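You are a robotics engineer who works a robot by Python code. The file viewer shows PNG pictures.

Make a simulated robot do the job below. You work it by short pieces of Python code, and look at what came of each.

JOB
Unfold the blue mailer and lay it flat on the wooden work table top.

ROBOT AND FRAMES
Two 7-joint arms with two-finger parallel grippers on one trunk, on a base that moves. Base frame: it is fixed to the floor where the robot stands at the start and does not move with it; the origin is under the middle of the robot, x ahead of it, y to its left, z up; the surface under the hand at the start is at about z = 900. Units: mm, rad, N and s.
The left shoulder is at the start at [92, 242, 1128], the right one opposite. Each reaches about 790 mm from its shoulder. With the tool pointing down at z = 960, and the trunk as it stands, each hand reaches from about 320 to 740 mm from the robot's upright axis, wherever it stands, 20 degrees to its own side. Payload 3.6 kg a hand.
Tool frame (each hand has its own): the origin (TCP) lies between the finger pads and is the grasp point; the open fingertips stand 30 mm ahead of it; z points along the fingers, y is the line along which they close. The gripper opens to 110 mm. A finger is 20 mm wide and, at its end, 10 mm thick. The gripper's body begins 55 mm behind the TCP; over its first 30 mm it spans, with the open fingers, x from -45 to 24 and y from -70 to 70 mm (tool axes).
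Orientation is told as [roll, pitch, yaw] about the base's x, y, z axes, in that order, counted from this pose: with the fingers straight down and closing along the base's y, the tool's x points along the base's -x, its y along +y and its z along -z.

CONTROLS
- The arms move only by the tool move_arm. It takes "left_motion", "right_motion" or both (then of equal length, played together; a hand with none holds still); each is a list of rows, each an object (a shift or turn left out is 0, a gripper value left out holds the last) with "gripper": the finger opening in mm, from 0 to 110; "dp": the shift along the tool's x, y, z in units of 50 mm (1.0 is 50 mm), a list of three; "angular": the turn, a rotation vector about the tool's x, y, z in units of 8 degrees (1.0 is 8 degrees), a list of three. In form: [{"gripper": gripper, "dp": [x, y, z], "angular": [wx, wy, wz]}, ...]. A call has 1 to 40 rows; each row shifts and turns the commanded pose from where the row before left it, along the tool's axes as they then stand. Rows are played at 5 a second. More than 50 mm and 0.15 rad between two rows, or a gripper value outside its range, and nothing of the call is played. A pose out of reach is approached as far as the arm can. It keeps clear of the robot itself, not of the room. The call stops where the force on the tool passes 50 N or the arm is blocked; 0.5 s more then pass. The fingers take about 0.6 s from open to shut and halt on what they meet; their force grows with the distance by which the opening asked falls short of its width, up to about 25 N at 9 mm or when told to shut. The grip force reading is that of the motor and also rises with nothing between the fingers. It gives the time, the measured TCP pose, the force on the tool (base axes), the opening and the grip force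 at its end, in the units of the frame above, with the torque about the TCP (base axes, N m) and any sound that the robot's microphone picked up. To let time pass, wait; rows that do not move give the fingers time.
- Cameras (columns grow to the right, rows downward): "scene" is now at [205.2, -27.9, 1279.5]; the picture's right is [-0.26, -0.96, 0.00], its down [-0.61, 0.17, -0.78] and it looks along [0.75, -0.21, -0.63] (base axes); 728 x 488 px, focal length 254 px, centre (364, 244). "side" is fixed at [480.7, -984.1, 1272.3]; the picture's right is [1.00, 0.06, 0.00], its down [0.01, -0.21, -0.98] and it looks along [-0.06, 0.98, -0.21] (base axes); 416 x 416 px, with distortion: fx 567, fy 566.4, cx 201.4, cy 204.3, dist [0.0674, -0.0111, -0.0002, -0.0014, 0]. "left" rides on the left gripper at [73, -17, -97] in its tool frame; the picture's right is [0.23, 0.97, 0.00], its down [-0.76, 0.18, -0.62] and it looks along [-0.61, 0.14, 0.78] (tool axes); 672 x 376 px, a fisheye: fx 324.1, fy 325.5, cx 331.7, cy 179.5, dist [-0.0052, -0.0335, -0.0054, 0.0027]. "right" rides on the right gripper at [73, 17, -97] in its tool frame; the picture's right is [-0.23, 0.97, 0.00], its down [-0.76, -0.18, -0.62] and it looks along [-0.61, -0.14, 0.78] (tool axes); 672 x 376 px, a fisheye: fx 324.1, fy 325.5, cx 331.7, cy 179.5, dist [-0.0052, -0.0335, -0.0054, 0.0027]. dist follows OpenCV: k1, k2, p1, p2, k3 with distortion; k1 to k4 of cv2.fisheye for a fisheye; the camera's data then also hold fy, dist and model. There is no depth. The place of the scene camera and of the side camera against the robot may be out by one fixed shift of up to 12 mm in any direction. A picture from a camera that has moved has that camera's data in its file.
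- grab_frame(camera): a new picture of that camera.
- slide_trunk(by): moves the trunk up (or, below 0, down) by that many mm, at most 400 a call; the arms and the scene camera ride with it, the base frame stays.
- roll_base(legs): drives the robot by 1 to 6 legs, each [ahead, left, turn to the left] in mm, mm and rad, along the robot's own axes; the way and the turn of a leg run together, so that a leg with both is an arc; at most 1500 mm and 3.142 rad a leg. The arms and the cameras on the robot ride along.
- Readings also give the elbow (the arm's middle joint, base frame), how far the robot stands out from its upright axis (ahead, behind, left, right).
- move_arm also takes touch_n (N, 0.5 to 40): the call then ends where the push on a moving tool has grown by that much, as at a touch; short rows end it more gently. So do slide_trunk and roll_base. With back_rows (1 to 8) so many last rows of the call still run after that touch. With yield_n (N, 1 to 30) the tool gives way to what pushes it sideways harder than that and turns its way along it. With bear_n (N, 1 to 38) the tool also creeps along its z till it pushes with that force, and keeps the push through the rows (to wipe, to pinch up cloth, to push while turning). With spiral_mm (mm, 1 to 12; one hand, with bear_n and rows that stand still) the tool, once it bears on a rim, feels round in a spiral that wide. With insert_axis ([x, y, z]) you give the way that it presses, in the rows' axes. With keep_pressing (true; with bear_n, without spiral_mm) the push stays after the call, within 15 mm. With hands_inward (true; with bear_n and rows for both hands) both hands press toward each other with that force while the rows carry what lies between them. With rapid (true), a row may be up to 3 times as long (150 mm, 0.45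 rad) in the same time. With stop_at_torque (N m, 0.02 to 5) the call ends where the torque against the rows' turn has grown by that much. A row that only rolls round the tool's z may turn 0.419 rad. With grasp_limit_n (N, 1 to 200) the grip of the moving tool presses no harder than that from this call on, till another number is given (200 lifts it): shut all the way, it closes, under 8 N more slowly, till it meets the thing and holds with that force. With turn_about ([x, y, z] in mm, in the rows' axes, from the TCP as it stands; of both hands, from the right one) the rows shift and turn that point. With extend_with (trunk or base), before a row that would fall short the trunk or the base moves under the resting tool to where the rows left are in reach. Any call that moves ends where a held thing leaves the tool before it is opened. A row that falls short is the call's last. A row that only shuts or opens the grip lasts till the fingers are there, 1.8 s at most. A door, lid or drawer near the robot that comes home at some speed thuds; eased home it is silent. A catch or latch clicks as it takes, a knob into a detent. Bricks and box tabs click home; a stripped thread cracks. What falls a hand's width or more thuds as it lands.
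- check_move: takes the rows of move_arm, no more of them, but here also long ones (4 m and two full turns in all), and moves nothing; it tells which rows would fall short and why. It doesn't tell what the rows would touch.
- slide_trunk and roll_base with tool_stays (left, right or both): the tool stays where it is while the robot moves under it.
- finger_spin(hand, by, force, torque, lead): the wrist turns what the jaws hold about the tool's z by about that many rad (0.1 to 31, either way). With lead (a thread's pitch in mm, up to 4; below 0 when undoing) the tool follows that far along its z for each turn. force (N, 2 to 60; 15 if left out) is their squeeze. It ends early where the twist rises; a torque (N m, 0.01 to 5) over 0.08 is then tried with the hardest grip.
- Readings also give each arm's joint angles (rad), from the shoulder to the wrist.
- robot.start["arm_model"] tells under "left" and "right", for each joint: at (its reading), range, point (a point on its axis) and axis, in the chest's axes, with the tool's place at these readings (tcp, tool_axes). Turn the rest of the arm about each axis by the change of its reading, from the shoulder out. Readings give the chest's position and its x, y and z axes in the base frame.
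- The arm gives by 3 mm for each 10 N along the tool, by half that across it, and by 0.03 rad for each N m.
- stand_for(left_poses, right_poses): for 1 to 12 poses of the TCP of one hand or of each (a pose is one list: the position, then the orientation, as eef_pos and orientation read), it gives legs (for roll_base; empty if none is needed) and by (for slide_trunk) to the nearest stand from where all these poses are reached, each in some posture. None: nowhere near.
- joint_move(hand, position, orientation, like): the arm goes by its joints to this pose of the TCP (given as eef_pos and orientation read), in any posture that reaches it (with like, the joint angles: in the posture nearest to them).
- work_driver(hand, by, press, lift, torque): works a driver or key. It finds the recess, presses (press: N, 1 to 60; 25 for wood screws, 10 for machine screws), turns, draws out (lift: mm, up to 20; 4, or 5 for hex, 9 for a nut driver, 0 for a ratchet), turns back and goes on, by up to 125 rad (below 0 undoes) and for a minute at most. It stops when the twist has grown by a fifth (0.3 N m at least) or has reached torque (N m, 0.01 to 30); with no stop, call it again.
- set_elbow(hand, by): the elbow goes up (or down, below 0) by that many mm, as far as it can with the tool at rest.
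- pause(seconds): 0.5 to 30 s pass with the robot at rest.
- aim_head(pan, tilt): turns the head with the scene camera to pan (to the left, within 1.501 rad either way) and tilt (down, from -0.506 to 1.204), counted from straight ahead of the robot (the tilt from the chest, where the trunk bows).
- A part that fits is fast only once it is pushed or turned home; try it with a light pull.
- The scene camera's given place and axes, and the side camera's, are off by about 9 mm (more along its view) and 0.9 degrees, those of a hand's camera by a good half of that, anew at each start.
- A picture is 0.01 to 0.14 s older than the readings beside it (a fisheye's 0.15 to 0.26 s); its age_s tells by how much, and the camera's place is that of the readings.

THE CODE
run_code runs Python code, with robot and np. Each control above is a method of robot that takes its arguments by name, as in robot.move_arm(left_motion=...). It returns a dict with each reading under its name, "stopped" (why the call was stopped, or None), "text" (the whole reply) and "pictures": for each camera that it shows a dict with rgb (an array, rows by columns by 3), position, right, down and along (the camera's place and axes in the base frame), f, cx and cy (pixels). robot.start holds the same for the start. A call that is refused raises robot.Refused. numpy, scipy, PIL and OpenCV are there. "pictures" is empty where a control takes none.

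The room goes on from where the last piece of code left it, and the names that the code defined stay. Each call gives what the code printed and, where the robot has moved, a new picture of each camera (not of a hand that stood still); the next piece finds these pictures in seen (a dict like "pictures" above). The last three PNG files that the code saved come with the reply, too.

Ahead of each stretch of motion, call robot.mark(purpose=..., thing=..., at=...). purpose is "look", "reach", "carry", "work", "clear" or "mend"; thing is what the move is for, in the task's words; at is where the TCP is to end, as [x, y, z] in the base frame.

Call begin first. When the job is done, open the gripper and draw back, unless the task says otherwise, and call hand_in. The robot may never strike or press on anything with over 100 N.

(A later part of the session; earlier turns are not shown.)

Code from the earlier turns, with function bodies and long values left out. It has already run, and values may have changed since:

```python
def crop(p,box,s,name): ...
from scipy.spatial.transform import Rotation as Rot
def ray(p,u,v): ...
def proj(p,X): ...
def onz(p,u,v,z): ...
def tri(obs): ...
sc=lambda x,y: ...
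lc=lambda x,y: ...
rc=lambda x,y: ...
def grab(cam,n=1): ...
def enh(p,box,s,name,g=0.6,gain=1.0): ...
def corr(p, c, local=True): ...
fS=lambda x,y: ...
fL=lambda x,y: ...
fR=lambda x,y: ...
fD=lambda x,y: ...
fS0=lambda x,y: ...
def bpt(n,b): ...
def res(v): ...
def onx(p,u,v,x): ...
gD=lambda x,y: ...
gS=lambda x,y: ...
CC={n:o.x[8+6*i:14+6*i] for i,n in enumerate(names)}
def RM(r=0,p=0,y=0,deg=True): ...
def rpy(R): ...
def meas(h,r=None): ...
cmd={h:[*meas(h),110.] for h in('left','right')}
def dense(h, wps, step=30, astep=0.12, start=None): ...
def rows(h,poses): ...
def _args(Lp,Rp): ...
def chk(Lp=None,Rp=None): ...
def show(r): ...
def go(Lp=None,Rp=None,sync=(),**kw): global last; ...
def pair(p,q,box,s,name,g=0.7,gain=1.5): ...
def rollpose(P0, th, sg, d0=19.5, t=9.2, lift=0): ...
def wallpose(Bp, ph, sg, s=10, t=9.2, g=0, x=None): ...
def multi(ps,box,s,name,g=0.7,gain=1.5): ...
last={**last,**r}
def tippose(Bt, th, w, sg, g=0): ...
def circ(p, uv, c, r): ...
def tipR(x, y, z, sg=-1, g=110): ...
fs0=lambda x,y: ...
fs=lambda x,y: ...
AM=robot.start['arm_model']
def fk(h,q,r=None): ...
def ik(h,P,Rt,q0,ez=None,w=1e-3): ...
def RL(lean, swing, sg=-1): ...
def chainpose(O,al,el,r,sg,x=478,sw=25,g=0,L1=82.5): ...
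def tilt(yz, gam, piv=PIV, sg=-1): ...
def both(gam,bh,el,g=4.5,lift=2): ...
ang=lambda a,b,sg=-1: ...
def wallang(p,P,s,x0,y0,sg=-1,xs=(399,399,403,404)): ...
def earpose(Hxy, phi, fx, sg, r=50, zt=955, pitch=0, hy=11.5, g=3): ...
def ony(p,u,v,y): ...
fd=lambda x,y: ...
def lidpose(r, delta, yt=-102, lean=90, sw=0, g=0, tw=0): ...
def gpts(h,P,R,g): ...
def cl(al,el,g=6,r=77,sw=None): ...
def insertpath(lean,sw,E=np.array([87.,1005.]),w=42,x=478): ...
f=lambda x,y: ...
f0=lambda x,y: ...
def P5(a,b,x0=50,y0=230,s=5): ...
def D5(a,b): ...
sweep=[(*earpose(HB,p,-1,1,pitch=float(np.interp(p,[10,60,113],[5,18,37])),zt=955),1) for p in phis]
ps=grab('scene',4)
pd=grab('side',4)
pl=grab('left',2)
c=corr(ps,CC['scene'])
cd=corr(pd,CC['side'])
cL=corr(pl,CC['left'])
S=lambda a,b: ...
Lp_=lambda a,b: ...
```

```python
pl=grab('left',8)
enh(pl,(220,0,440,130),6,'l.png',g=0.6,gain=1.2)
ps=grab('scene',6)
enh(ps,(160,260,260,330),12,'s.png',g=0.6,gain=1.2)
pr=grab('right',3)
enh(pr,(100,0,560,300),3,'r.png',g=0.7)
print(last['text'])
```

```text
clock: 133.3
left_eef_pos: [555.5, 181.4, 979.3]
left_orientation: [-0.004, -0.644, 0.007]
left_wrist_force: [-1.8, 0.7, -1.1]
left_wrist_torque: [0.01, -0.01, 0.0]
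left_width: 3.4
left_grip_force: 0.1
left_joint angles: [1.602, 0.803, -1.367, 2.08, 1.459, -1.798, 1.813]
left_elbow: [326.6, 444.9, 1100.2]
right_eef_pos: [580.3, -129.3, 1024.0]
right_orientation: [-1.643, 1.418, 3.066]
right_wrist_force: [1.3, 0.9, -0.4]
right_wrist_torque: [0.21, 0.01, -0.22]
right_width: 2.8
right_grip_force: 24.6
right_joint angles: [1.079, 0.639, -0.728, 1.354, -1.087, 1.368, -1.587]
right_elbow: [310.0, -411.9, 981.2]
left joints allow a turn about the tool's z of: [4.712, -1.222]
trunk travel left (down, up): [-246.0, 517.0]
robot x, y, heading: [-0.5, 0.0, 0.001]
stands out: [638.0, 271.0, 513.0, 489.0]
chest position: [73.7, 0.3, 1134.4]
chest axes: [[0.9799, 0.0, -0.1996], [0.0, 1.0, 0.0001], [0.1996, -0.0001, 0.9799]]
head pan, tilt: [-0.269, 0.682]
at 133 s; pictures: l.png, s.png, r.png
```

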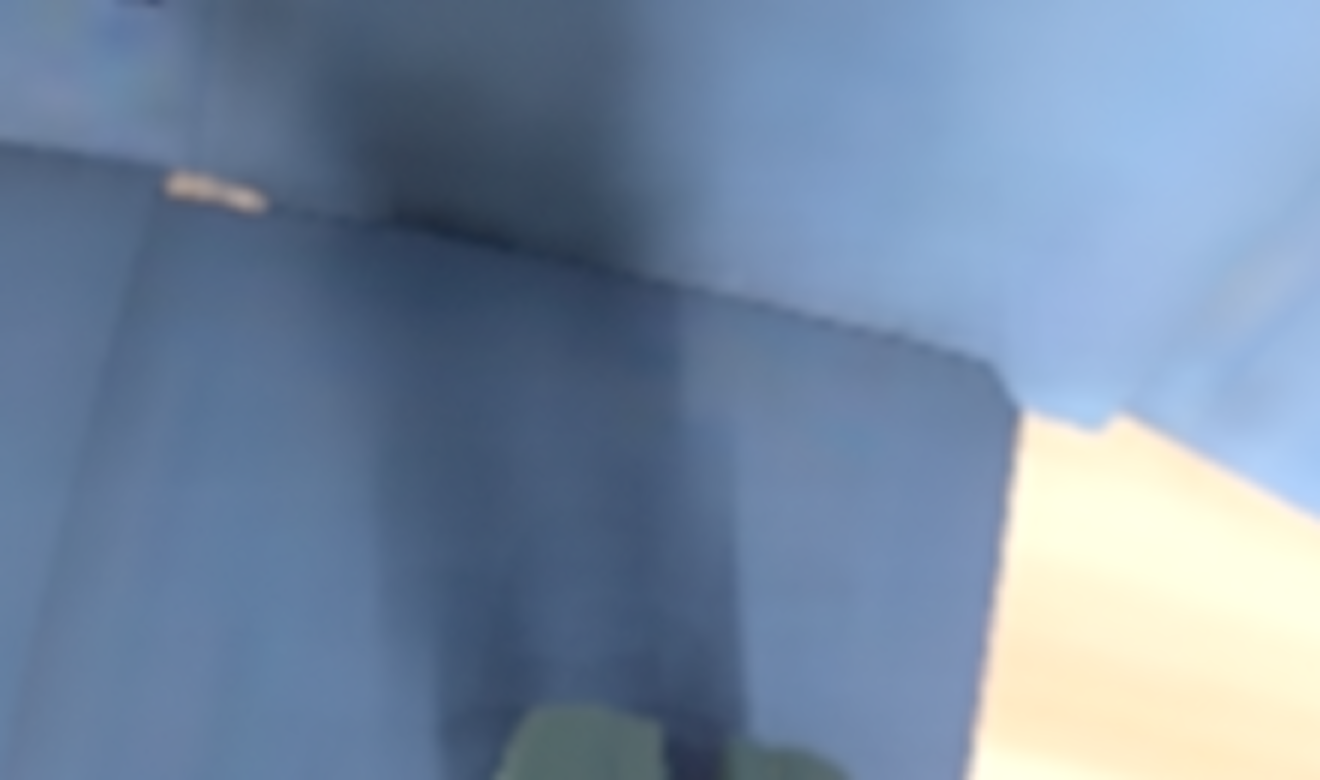

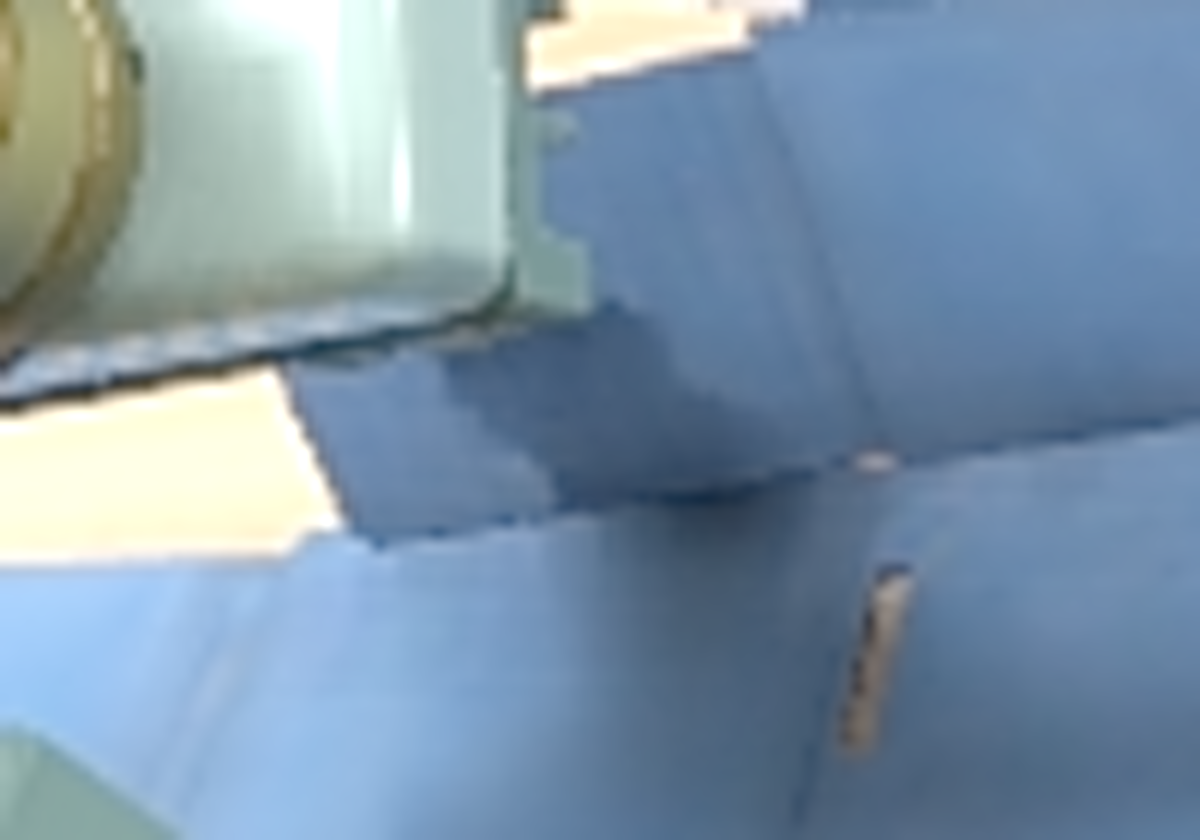

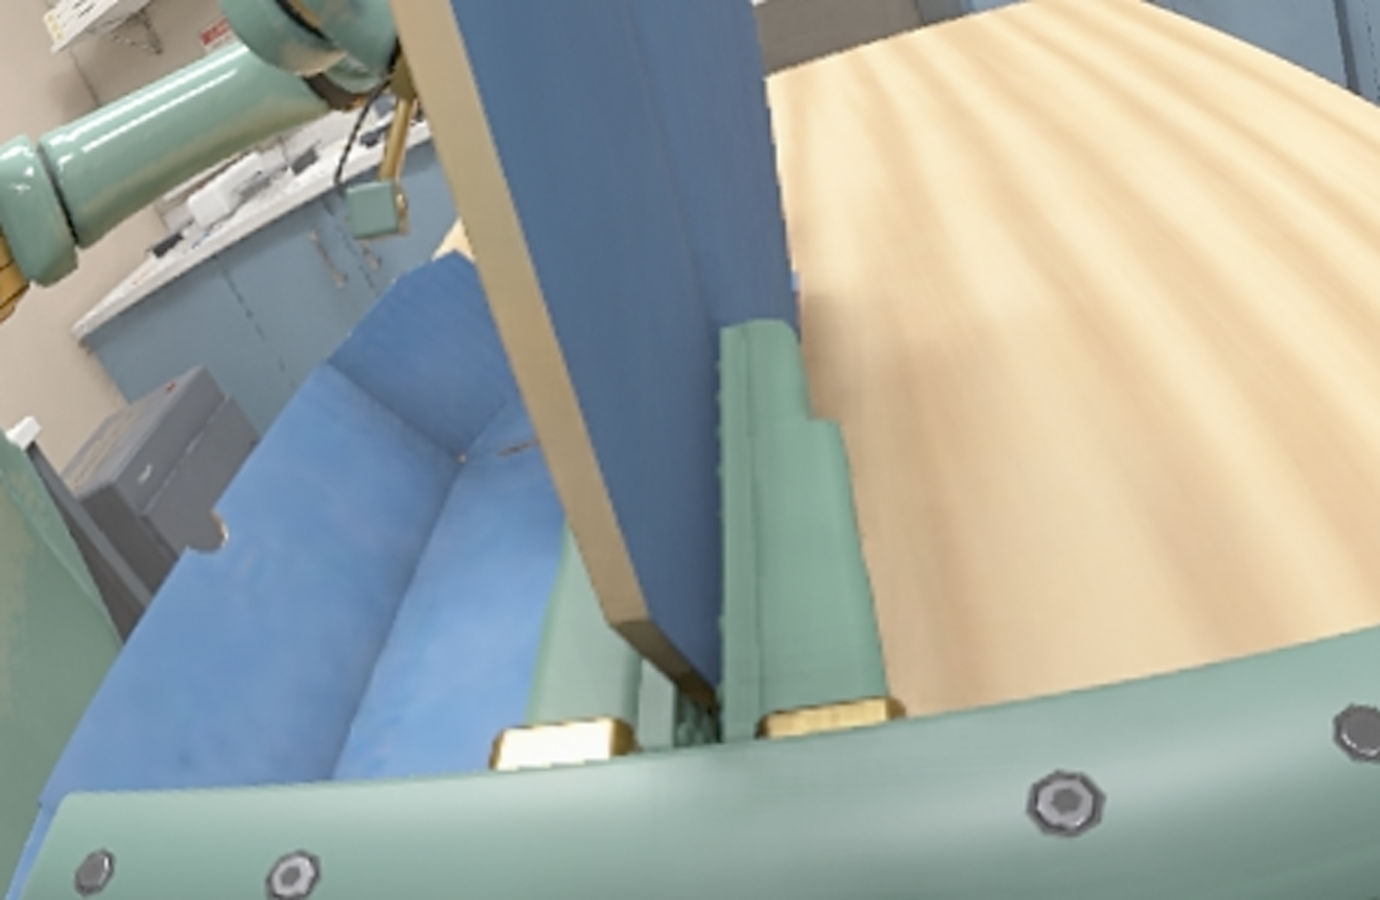

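```python
wr=lidpose(125,1.5,yt=-99)
wl=earpose((561,131),113,-1,1,pitch=44,zt=955)
G=gpts('left',*wl); dl=(560+(G[:,2]-901.5)*np.tan(np.radians(1.5))-G[:,0]); m=(G[:,2]>985)&(G[:,1]<205)
print(wl[0],wr[0],dl[m].min())
robot.mark(purpose='mend',thing='back-left ear of the blue mailer',at=[float(v) for v in wl[0]])
r=go(dense('left',[(*wl,4)]),dense('right',[(*wr,4)]))
ps=grab('scene',4); pd=grab('side',4); pl=grab('left',3)
enh(ps,(50,200,290,420),5,'s.png',g=0.7)
enh(pd,(130,170,330,300),5,'d.png',g=0.7)
enh(pl,(100,0,672,300),2,'l.png',g=0.7)
```

```text
[548.1 182.  976.6] [ 563.3 -129.  1026.5] 24.00610477567227
t 135.0 stopped: None
left [548.8, 181.1, 977.5] [ -0.7 -43.3   0.5] F [-0.4, 1.7, 2.3] T [-0.07, 0.28, -0.11] w 3.4 gf 0.0 q [1.557, 0.833, -1.375, 2.173, 1.299, -1.782, 1.873]
right [565.0, -130.3, 1026.0] [-102.3   88.   167.5] F [0.6, -1.3, -0.4] T [0.07, -0.03, -0.23] w 2.8 gf 25.1 q [1.037, 0.67, -0.698, 1.442, -1.093, 1.337, -1.662]
  | left joints allow a turn about the tool's z of: [5.061, -1.222]
  | right joints allow a turn about the tool's z of: [5.585, -1.396]
at 135 s; pictures: scene, right, left, side, s.png, d.png, l.png
```

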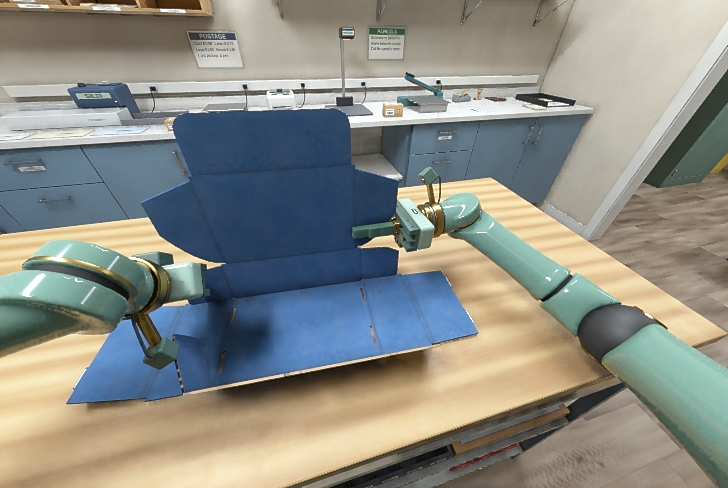

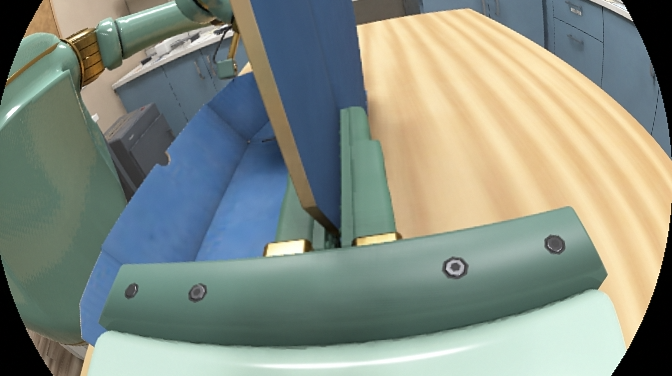

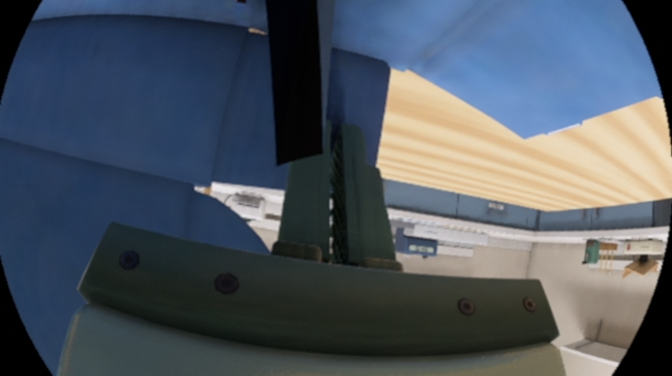

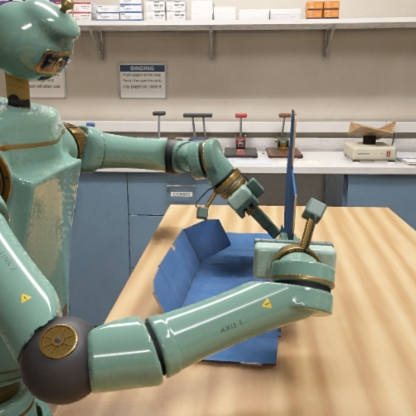

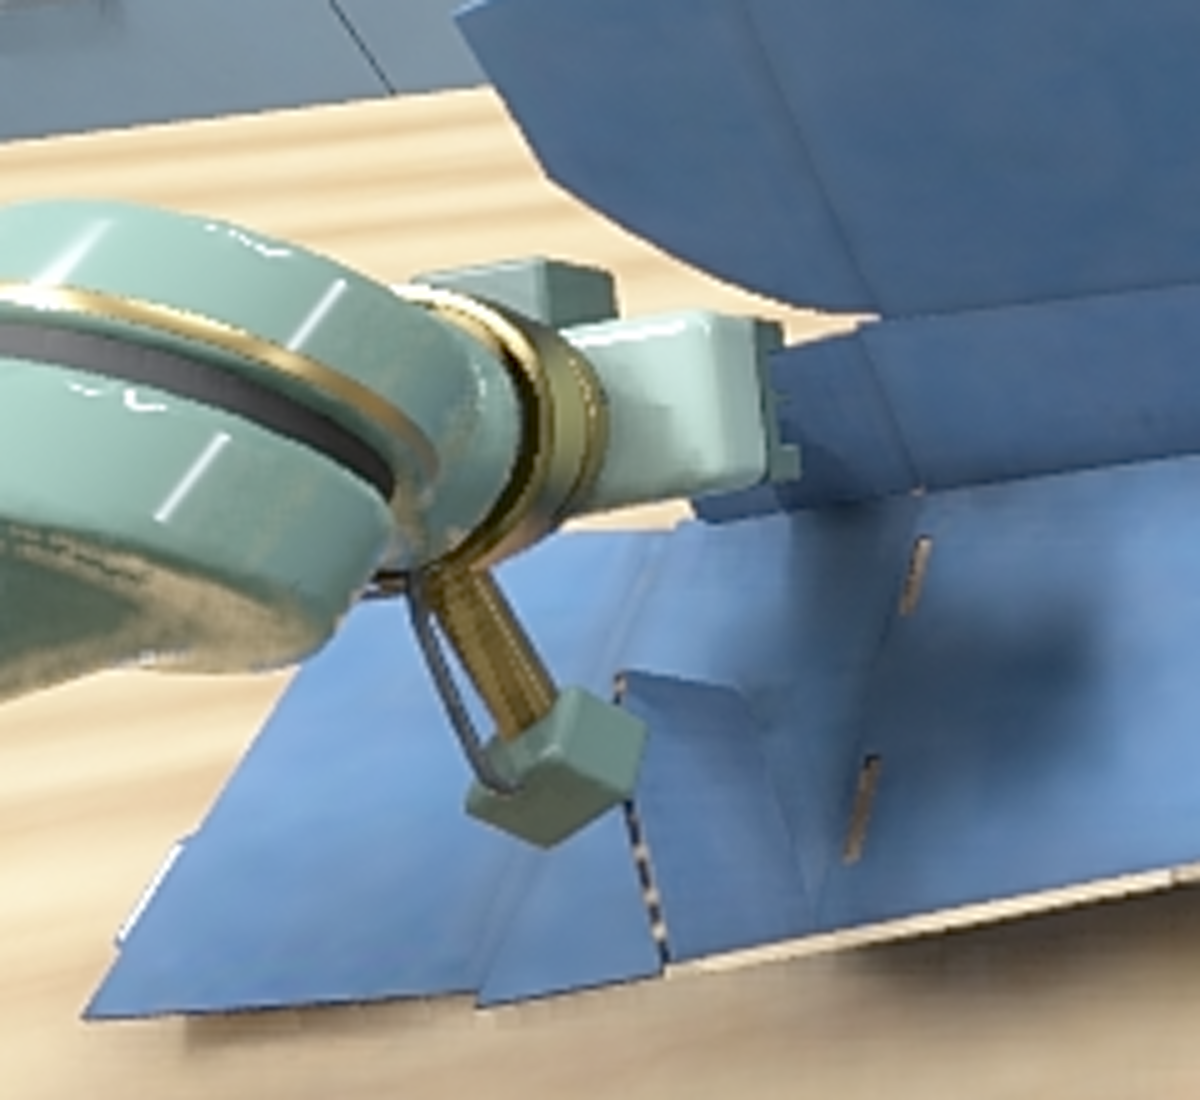

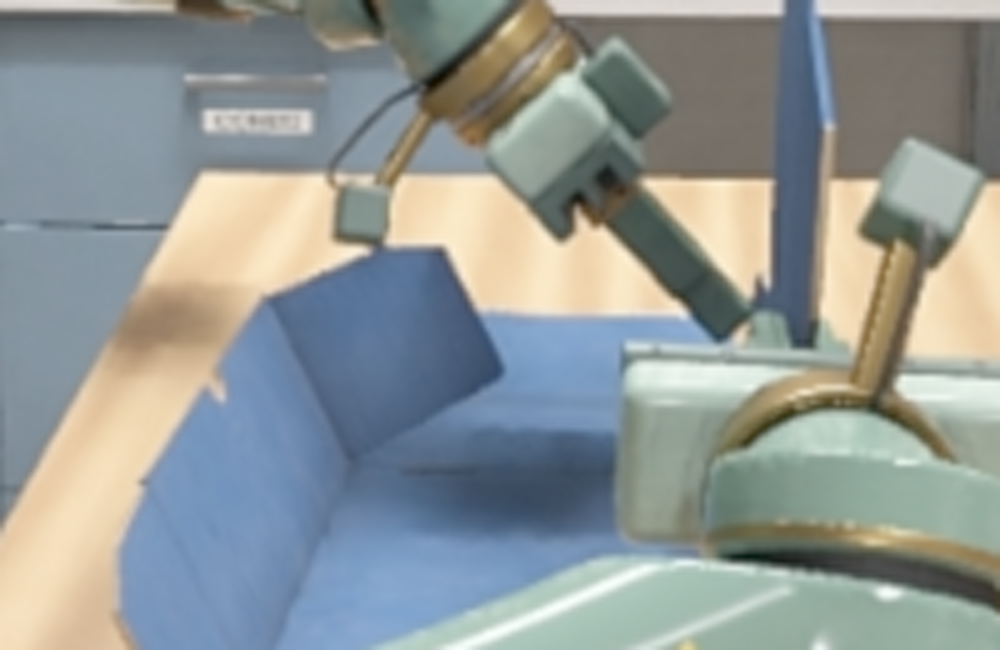

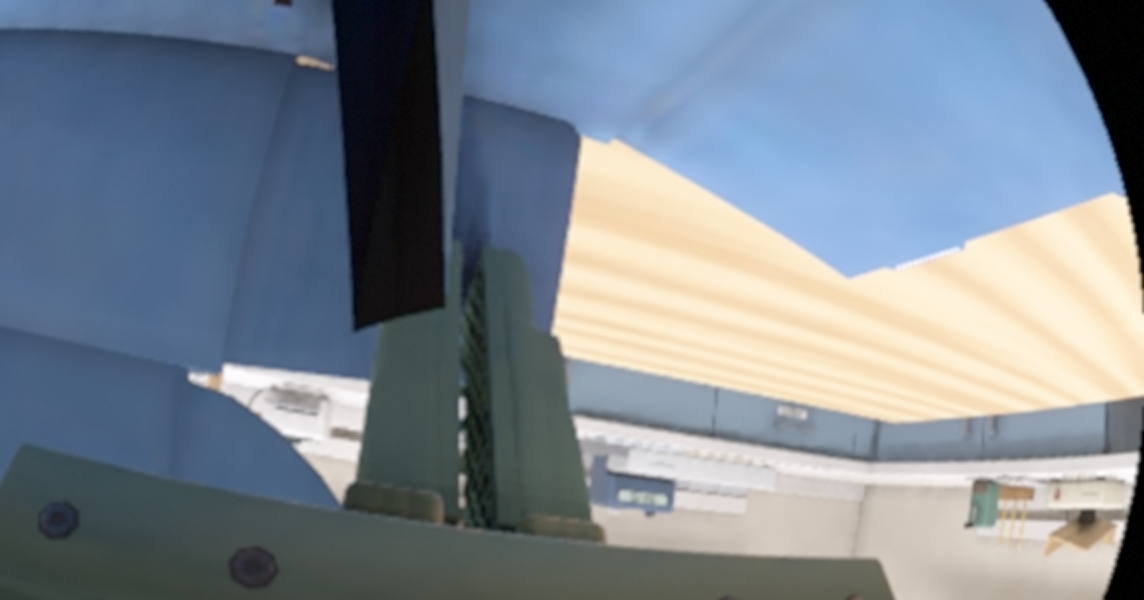

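```python
wl=earpose((563,131),113,-1,1,pitch=40,zt=964)
P,R,g=cmd['right']
wr=(P+[0,0,5],Rot.from_rotvec([np.radians(1.5),0,0]).as_matrix()@R,0)
print(wl[0])
robot.mark(purpose='mend',thing='back-left ear of the blue mailer',at=[float(v) for v in wl[0]])
r=go(dense('left',[(*wl,3)]),dense('right',[(*wr,3)]))
ps=grab('scene',4); pd=grab('side',4); pl=grab('left',3)
enh(ps,(50,200,290,420),5,'s.png',g=0.7)
enh(pd,(130,170,330,300),5,'d.png',g=0.7)
enh(pl,(100,0,672,300),2,'l.png',g=0.7)
```

```text
[551.2 182.1 987. ]
t 136.1 stopped: None
left [549.0, 181.8, 986.3] [ -0.5 -40.2   0.3] F [-0.1, 1.3, 0.7] T [-0.01, 0.03, 0.01] w 3.4 gf 0.0 q [1.597, 0.82, -1.361, 2.136, 1.407, -1.806, 1.848]
right [562.4, -130.0, 1031.4] [-122.7   87.9  147.1] F [1.5, -0.7, -0.8] T [-0.22, 0.02, -0.15] w 2.8 gf 25.4 q [1.035, 0.67, -0.689, 1.447, -1.084, 1.335, -1.656]
  | left joints allow a turn about the tool's z of: [4.887, -1.047]
  | right joints allow a turn about the tool's z of: [5.585, -1.396]
at 136 s; pictures: scene, right, left, side, s.png, d.png, l.png
```

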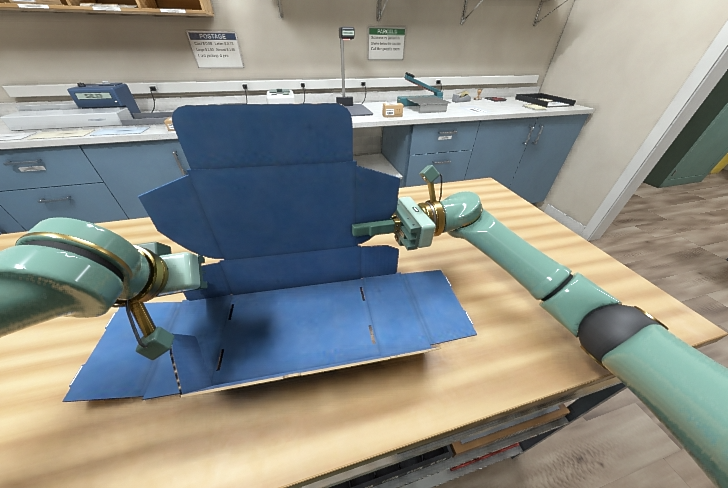

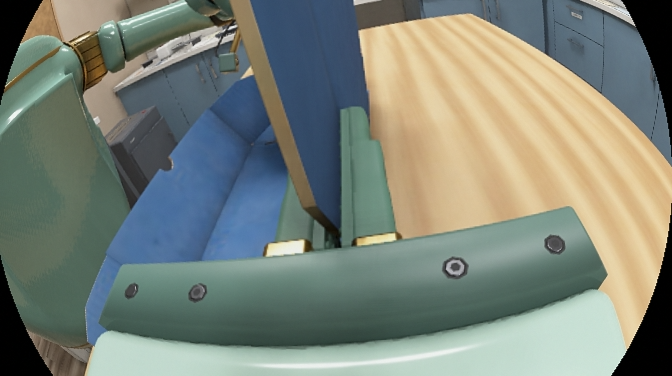

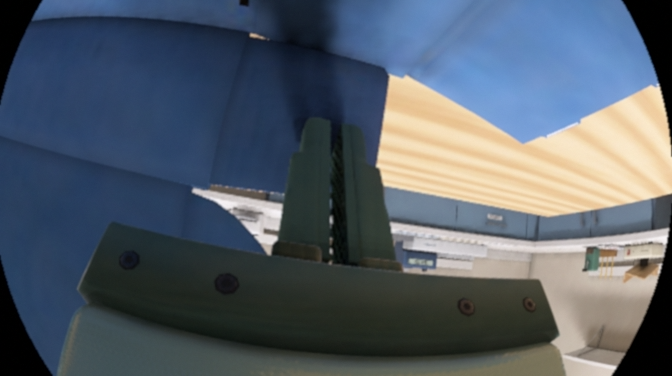

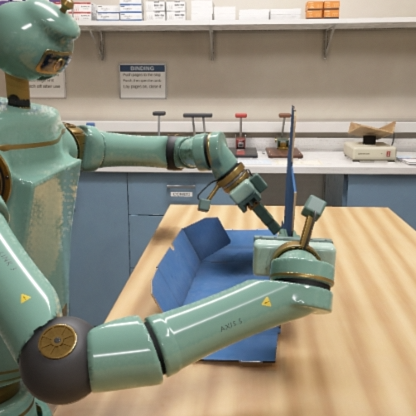

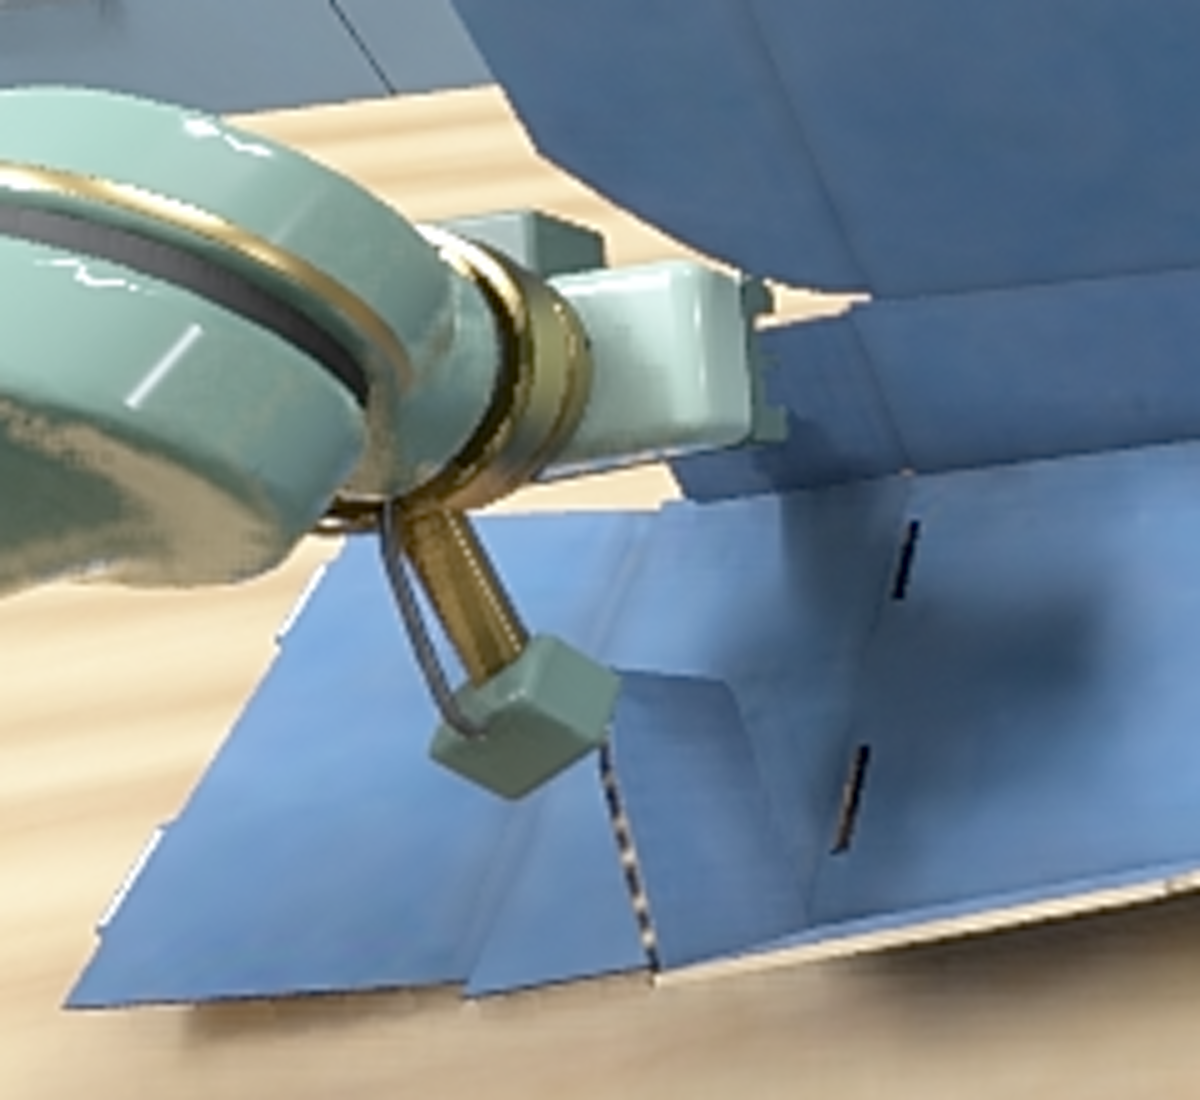

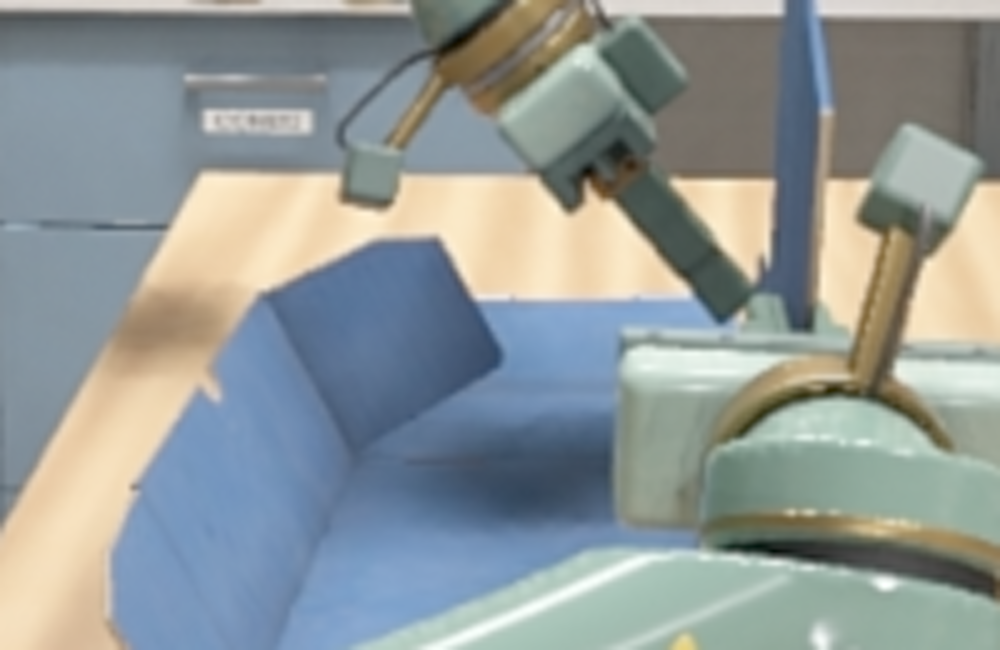

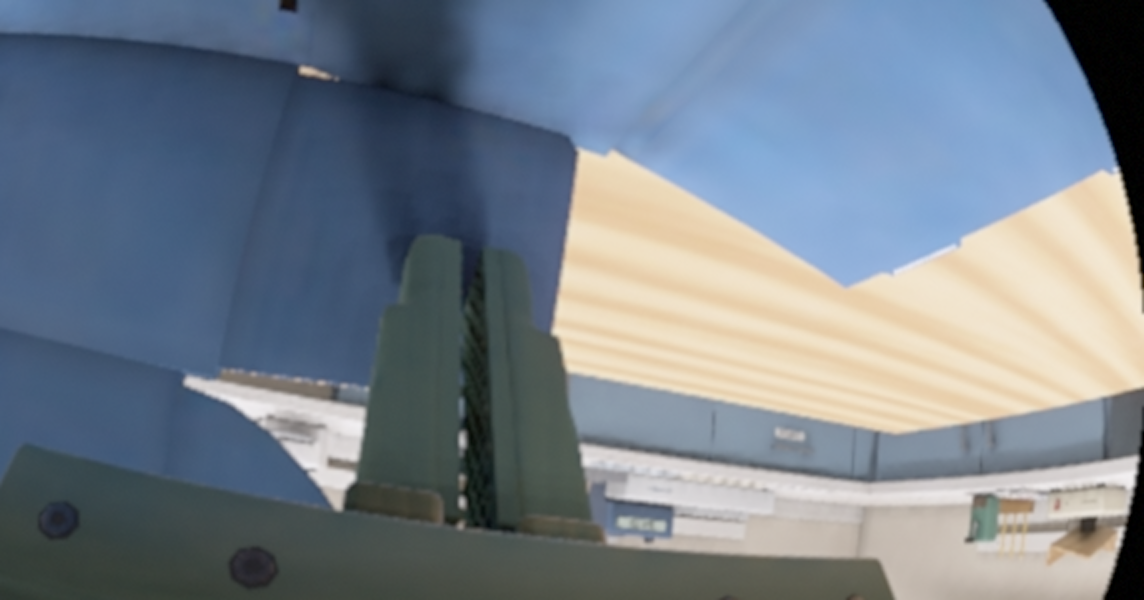

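```python
P,R,g=cmd['left']
robot.mark(purpose='work',thing='back-left ear of the blue mailer',at=[float(v) for v in P+[15,0,0]])
r=go(dense('left',[(P+[15,0,0],None,None,3)]))
ps=grab('scene',4); pd=grab('side',4); pl=grab('left',3)
enh(ps,(50,200,290,420),5,'s.png',g=0.7)
enh(pd,(130,170,330,300),5,'d.png',g=0.7)
enh(pl,(100,0,672,300),2,'l.png',g=0.7)
```

```text
t 137.2 stopped: None
left [565.1, 183.5, 986.1] [ -0.5 -40.2   0.3] F [0.1, 0.0, 0.8] T [-0.01, 0.01, -0.02] w 3.3 gf 0.6 q [1.59, 0.803, -1.351, 2.075, 1.391, -1.773, 1.792]
right [562.6, -129.7, 1031.3] [-127.4   87.7  142.4] F [0.7, 0.5, -0.4] T [-0.14, 0.04, -0.17] w 2.8 gf 25.1 q [1.033, 0.668, -0.688, 1.445, -1.082, 1.335, -1.66]
  | left joints allow a turn about the tool's z of: [4.887, -1.222]
at 137 s; pictures: scene, right, left, side, s.png, d.png, l.png
```

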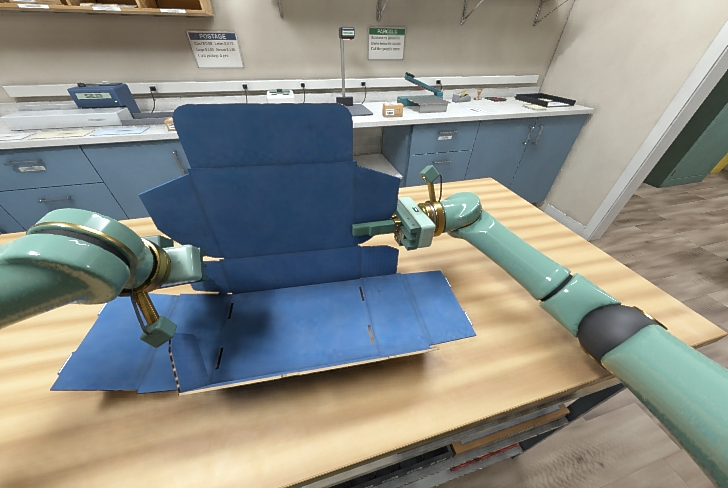

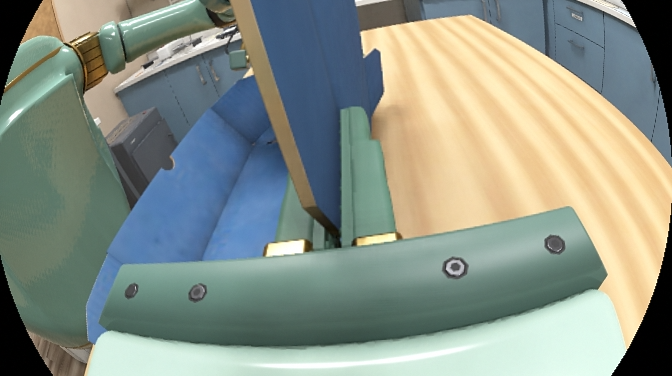

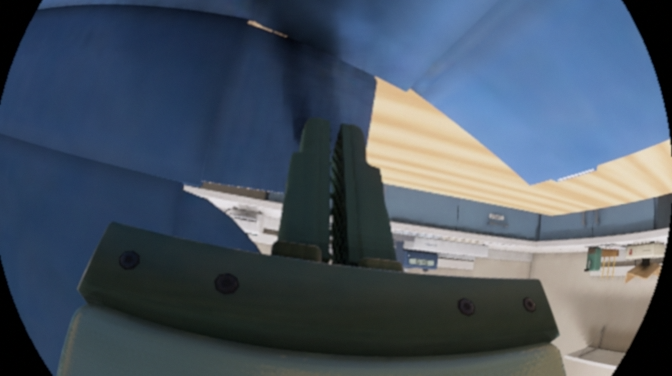

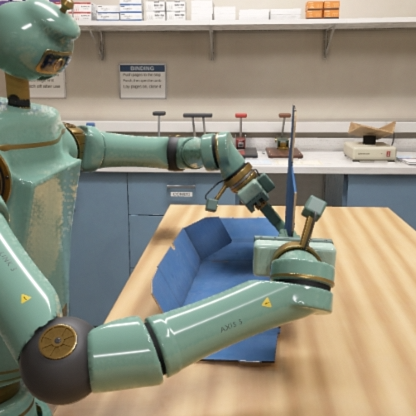

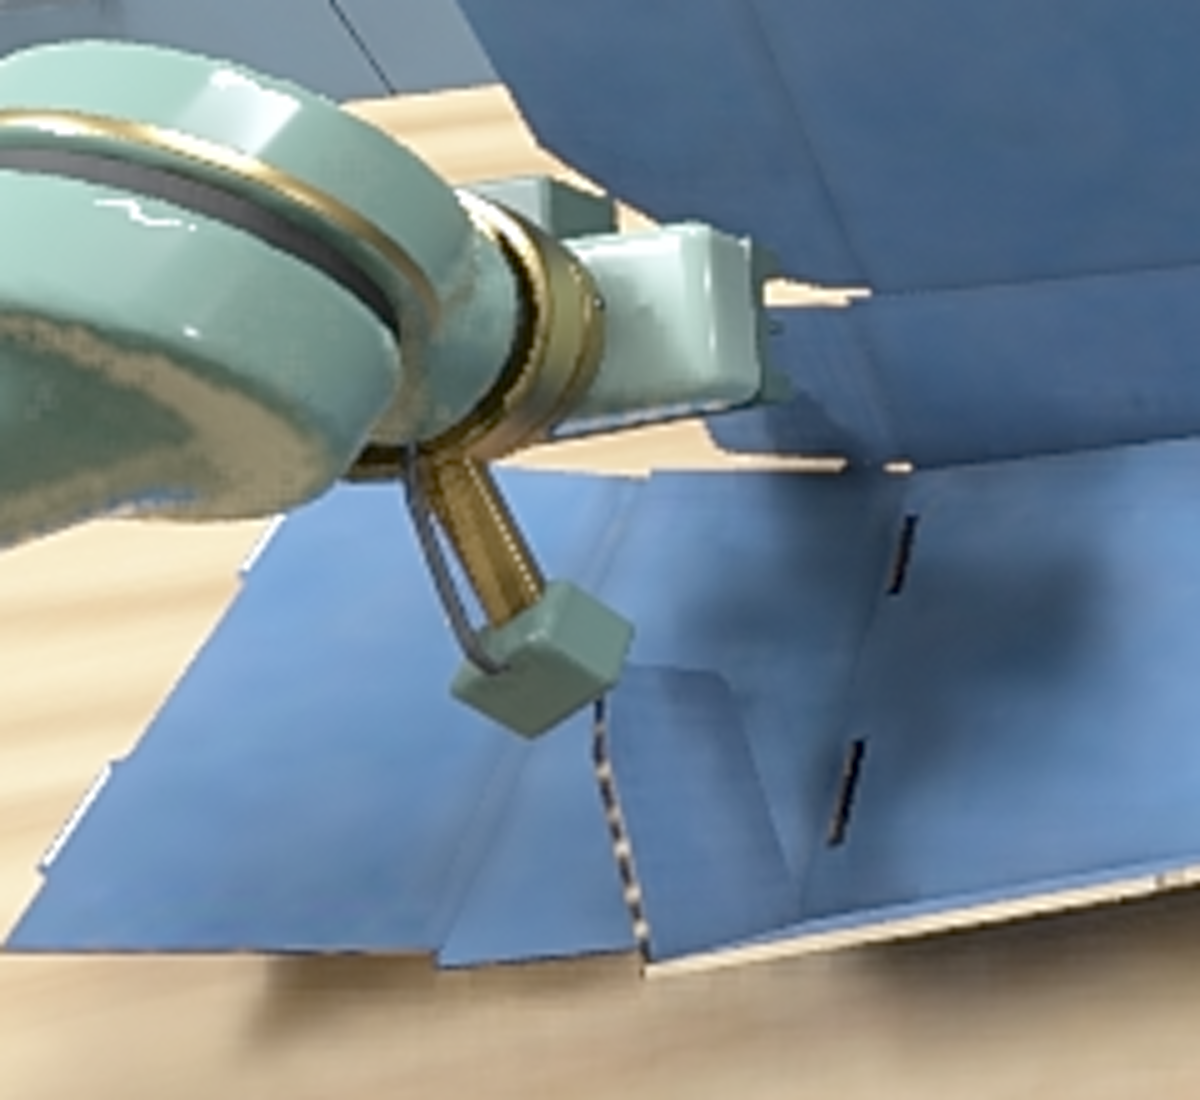

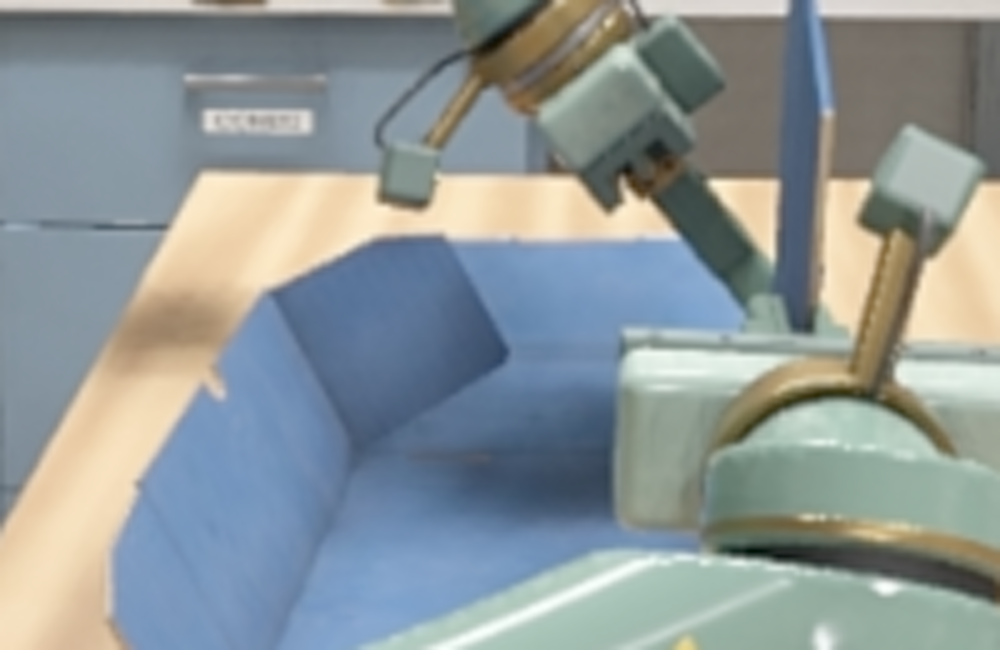

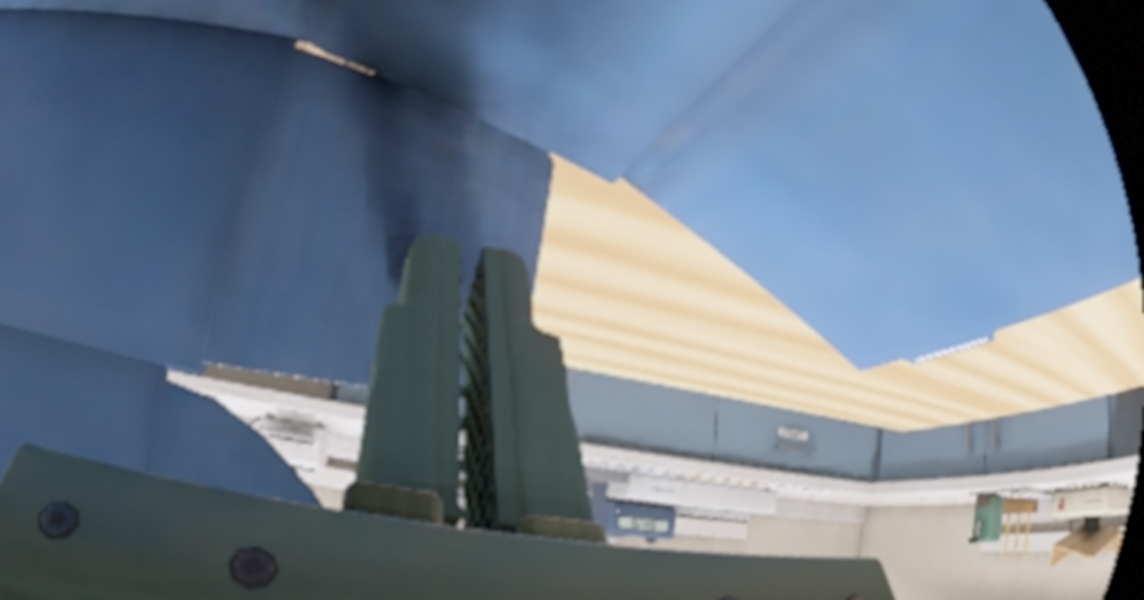

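```python
c=corr(ps,CC['scene']); cd=corr(pd,CC['side']); cL=corr(pl,CC['left'])
a=tri([(c,*S(910,467)),(cL,*Lp_(296,42))]); print('corner',a)
b=onz(c,*S(718,452),a[0][2]+3); print('ear tip',b, 'hinge',onz(c,*S(905,462),a[0][2]+3))
print('slots L',onz(c,*S(912,517),912),onz(c,*S(833,843),905))
print('slots R',onz(c,360.5,287,908),onz(c,372.5,339,904))
print('H1 back',tri([(c,*S(650,472)),(cL,*Lp_(612,183))]))
print('edge back',tri([(cd,*D5(680,240)),(cL,*Lp_(862,369))]))
print('H1 front',onx(c,*S(440,968),415),'edge front',onx(c,*S(3,950),422))
pr=grab('right',3); enh(pr,(300,20,420,160),8,'r.png',g=0.7)
```

```text
corner (array([573.7, 132.6, 916. ]), [0.3, 0.3])
ear tip [596.9 202.  919. ] hinge [573.5 133.3 919. ]
slots L [551.9 130.5 912. ] [435.2 141.2 905. ]
slots R [ 531.4 -108.5  908. ] [420.1 -99.9 904. ]
H1 back (array([573.3, 211.9, 938. ]), [0.3, 0.3])
edge back (array([549.2, 265.4, 973.7]), [3.4, 3.4])
H1 front [415.  227.2 924.9] edge front [422.  298.8 967.4]
at 137 s; pictures: r.png
```

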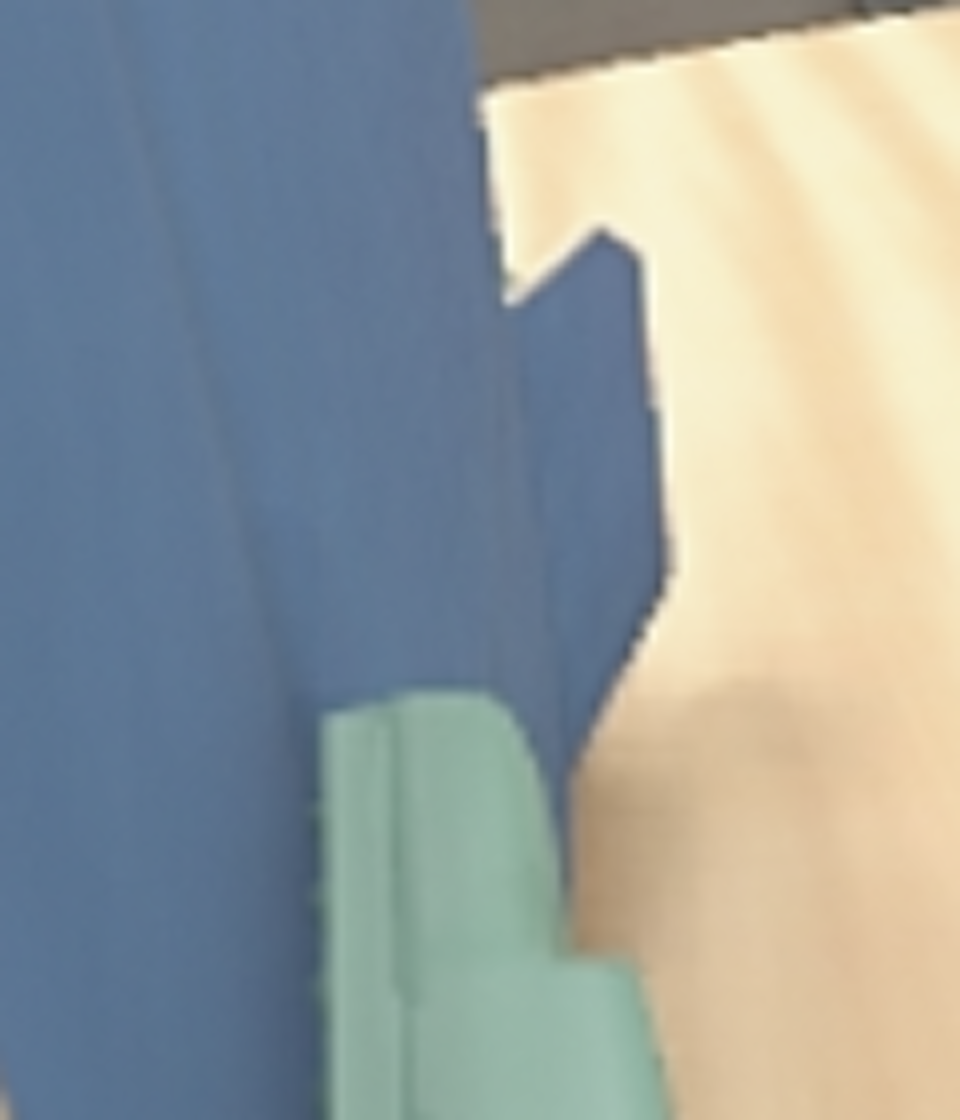

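```python
print(last['right_elbow'],last['left_elbow'])
def rollpose(rho,lift=3,delta=1.5):
    P,R,g=lidpose(125,delta,yt=-99); O=np.array([0,-120,901.5]); M=Rot.from_rotvec([np.radians(rho),0,0]).as_matrix()
    return (O+M@(P-O)+[0,0,lift],M@R,0)
q=np.array(last['right_joint angles'])
for rho in(1.5,5,9):
    w=rollpose(rho); q,e1,e2,el=ik('right',w[0],w[1],q); pts=fk('right',q)[2]
    print(rho,w[0],q.round(2),e1,e2,'elbow',el.round(),'wrist',pts[5].round(),pts[4].round())
for ez in(980,1020,1060,1100):
    w=rollpose(9); q2,e1,e2,el=ik('right',w[0],w[1],q,ez=ez); print(ez,q2.round(2),round(e1,1),el.round())
print(AM['right']['range'])
for d in(20,35,45,50,55):
    w=lidpose(124,d,yt=-99); q2,e1,e2,el=ik('right',w[0],w[1],q2,ez=1040); print(d,w[0],q2.round(2),round(e1,1),round(e2,1),el.round())
```

```text
[297.0, -419.1, 974.7] [327.0, 447.1, 1092.9]
1.5 [ 563.3 -132.3 1029.2] [ 1.   0.7 -0.7  1.4 -1.1  1.4 -1.7] 1.0912837001590393e-06 2.337446801729588e-06 elbow [ 296. -421.  974.] wrist [ 563. -322. 1024.] [ 391. -403.  979.]
5 [ 563.3 -139.9 1028.2] [ 1.   0.7 -0.7  1.4 -1.   1.4 -1.7] 3.5733991282538047e-06 8.049755253145746e-06 elbow [ 292. -419.  967.] wrist [ 563. -329. 1012.] [ 387. -404.  969.]
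9 [ 563.3 -148.4 1026.5] [ 1.   0.7 -0.6  1.4 -1.   1.4 -1.8] 4.322021277876455e-06 9.318642780691393e-06 elbow [ 288. -416.  959.] wrist [ 563. -336.  997.] [ 384. -404.  959.]
980 [ 1.   0.7 -0.8  1.4 -0.8  1.3 -1.9] 0.0 [ 291. -432.  980.]
1020 [ 1.2  0.8 -1.1  1.4 -0.5  1.3 -2. ] 0.0 [ 298. -450. 1020.]
1060 [ 1.4  0.8 -1.5  1.4 -0.2  1.3 -2.2] 0.0 [ 308. -457. 1060.]
1100 [ 1.7  0.8 -1.9  1.4  0.   1.3 -2.4] 0.0 [ 320. -455. 1099.]
[[-1.15192, 2.96706], [-0.40143, 2.56563], [-2.56563, 2.56563], [0.03491, 2.51327], [-2.86234, 2.86234], [-2.86234, 2.86234], [-3.00197, 3.00197]]
20 [ 602.4 -129.  1018. ] [ 1.4  0.7 -1.2  1.2 -0.7  1.3 -1.6] 0.0 0.0 [ 333. -421. 1040.]
35 [ 631.1 -129.  1003.1] [ 1.4  0.6 -1.3  1.  -0.7  1.4 -1.5] 0.0 0.0 [ 353. -390. 1040.]
45 [ 647.7 -129.   989.2] [ 1.4  0.5 -1.3  0.8 -0.7  1.6 -1.4] 0.0 0.0 [ 366. -364. 1040.]
50 [ 655.  -129.   981.2] [ 1.4  0.4 -1.3  0.7 -0.7  1.6 -1.4] 0.0 0.0 [ 373. -348. 1040.]
55 [ 661.6 -129.   972.6] [ 1.4  0.4 -1.3  0.5 -0.8  1.7 -1.4] 0.0 0.0 [ 380. -327. 1040.]
at 137 s; pictures: none, as the robot has not moved
```

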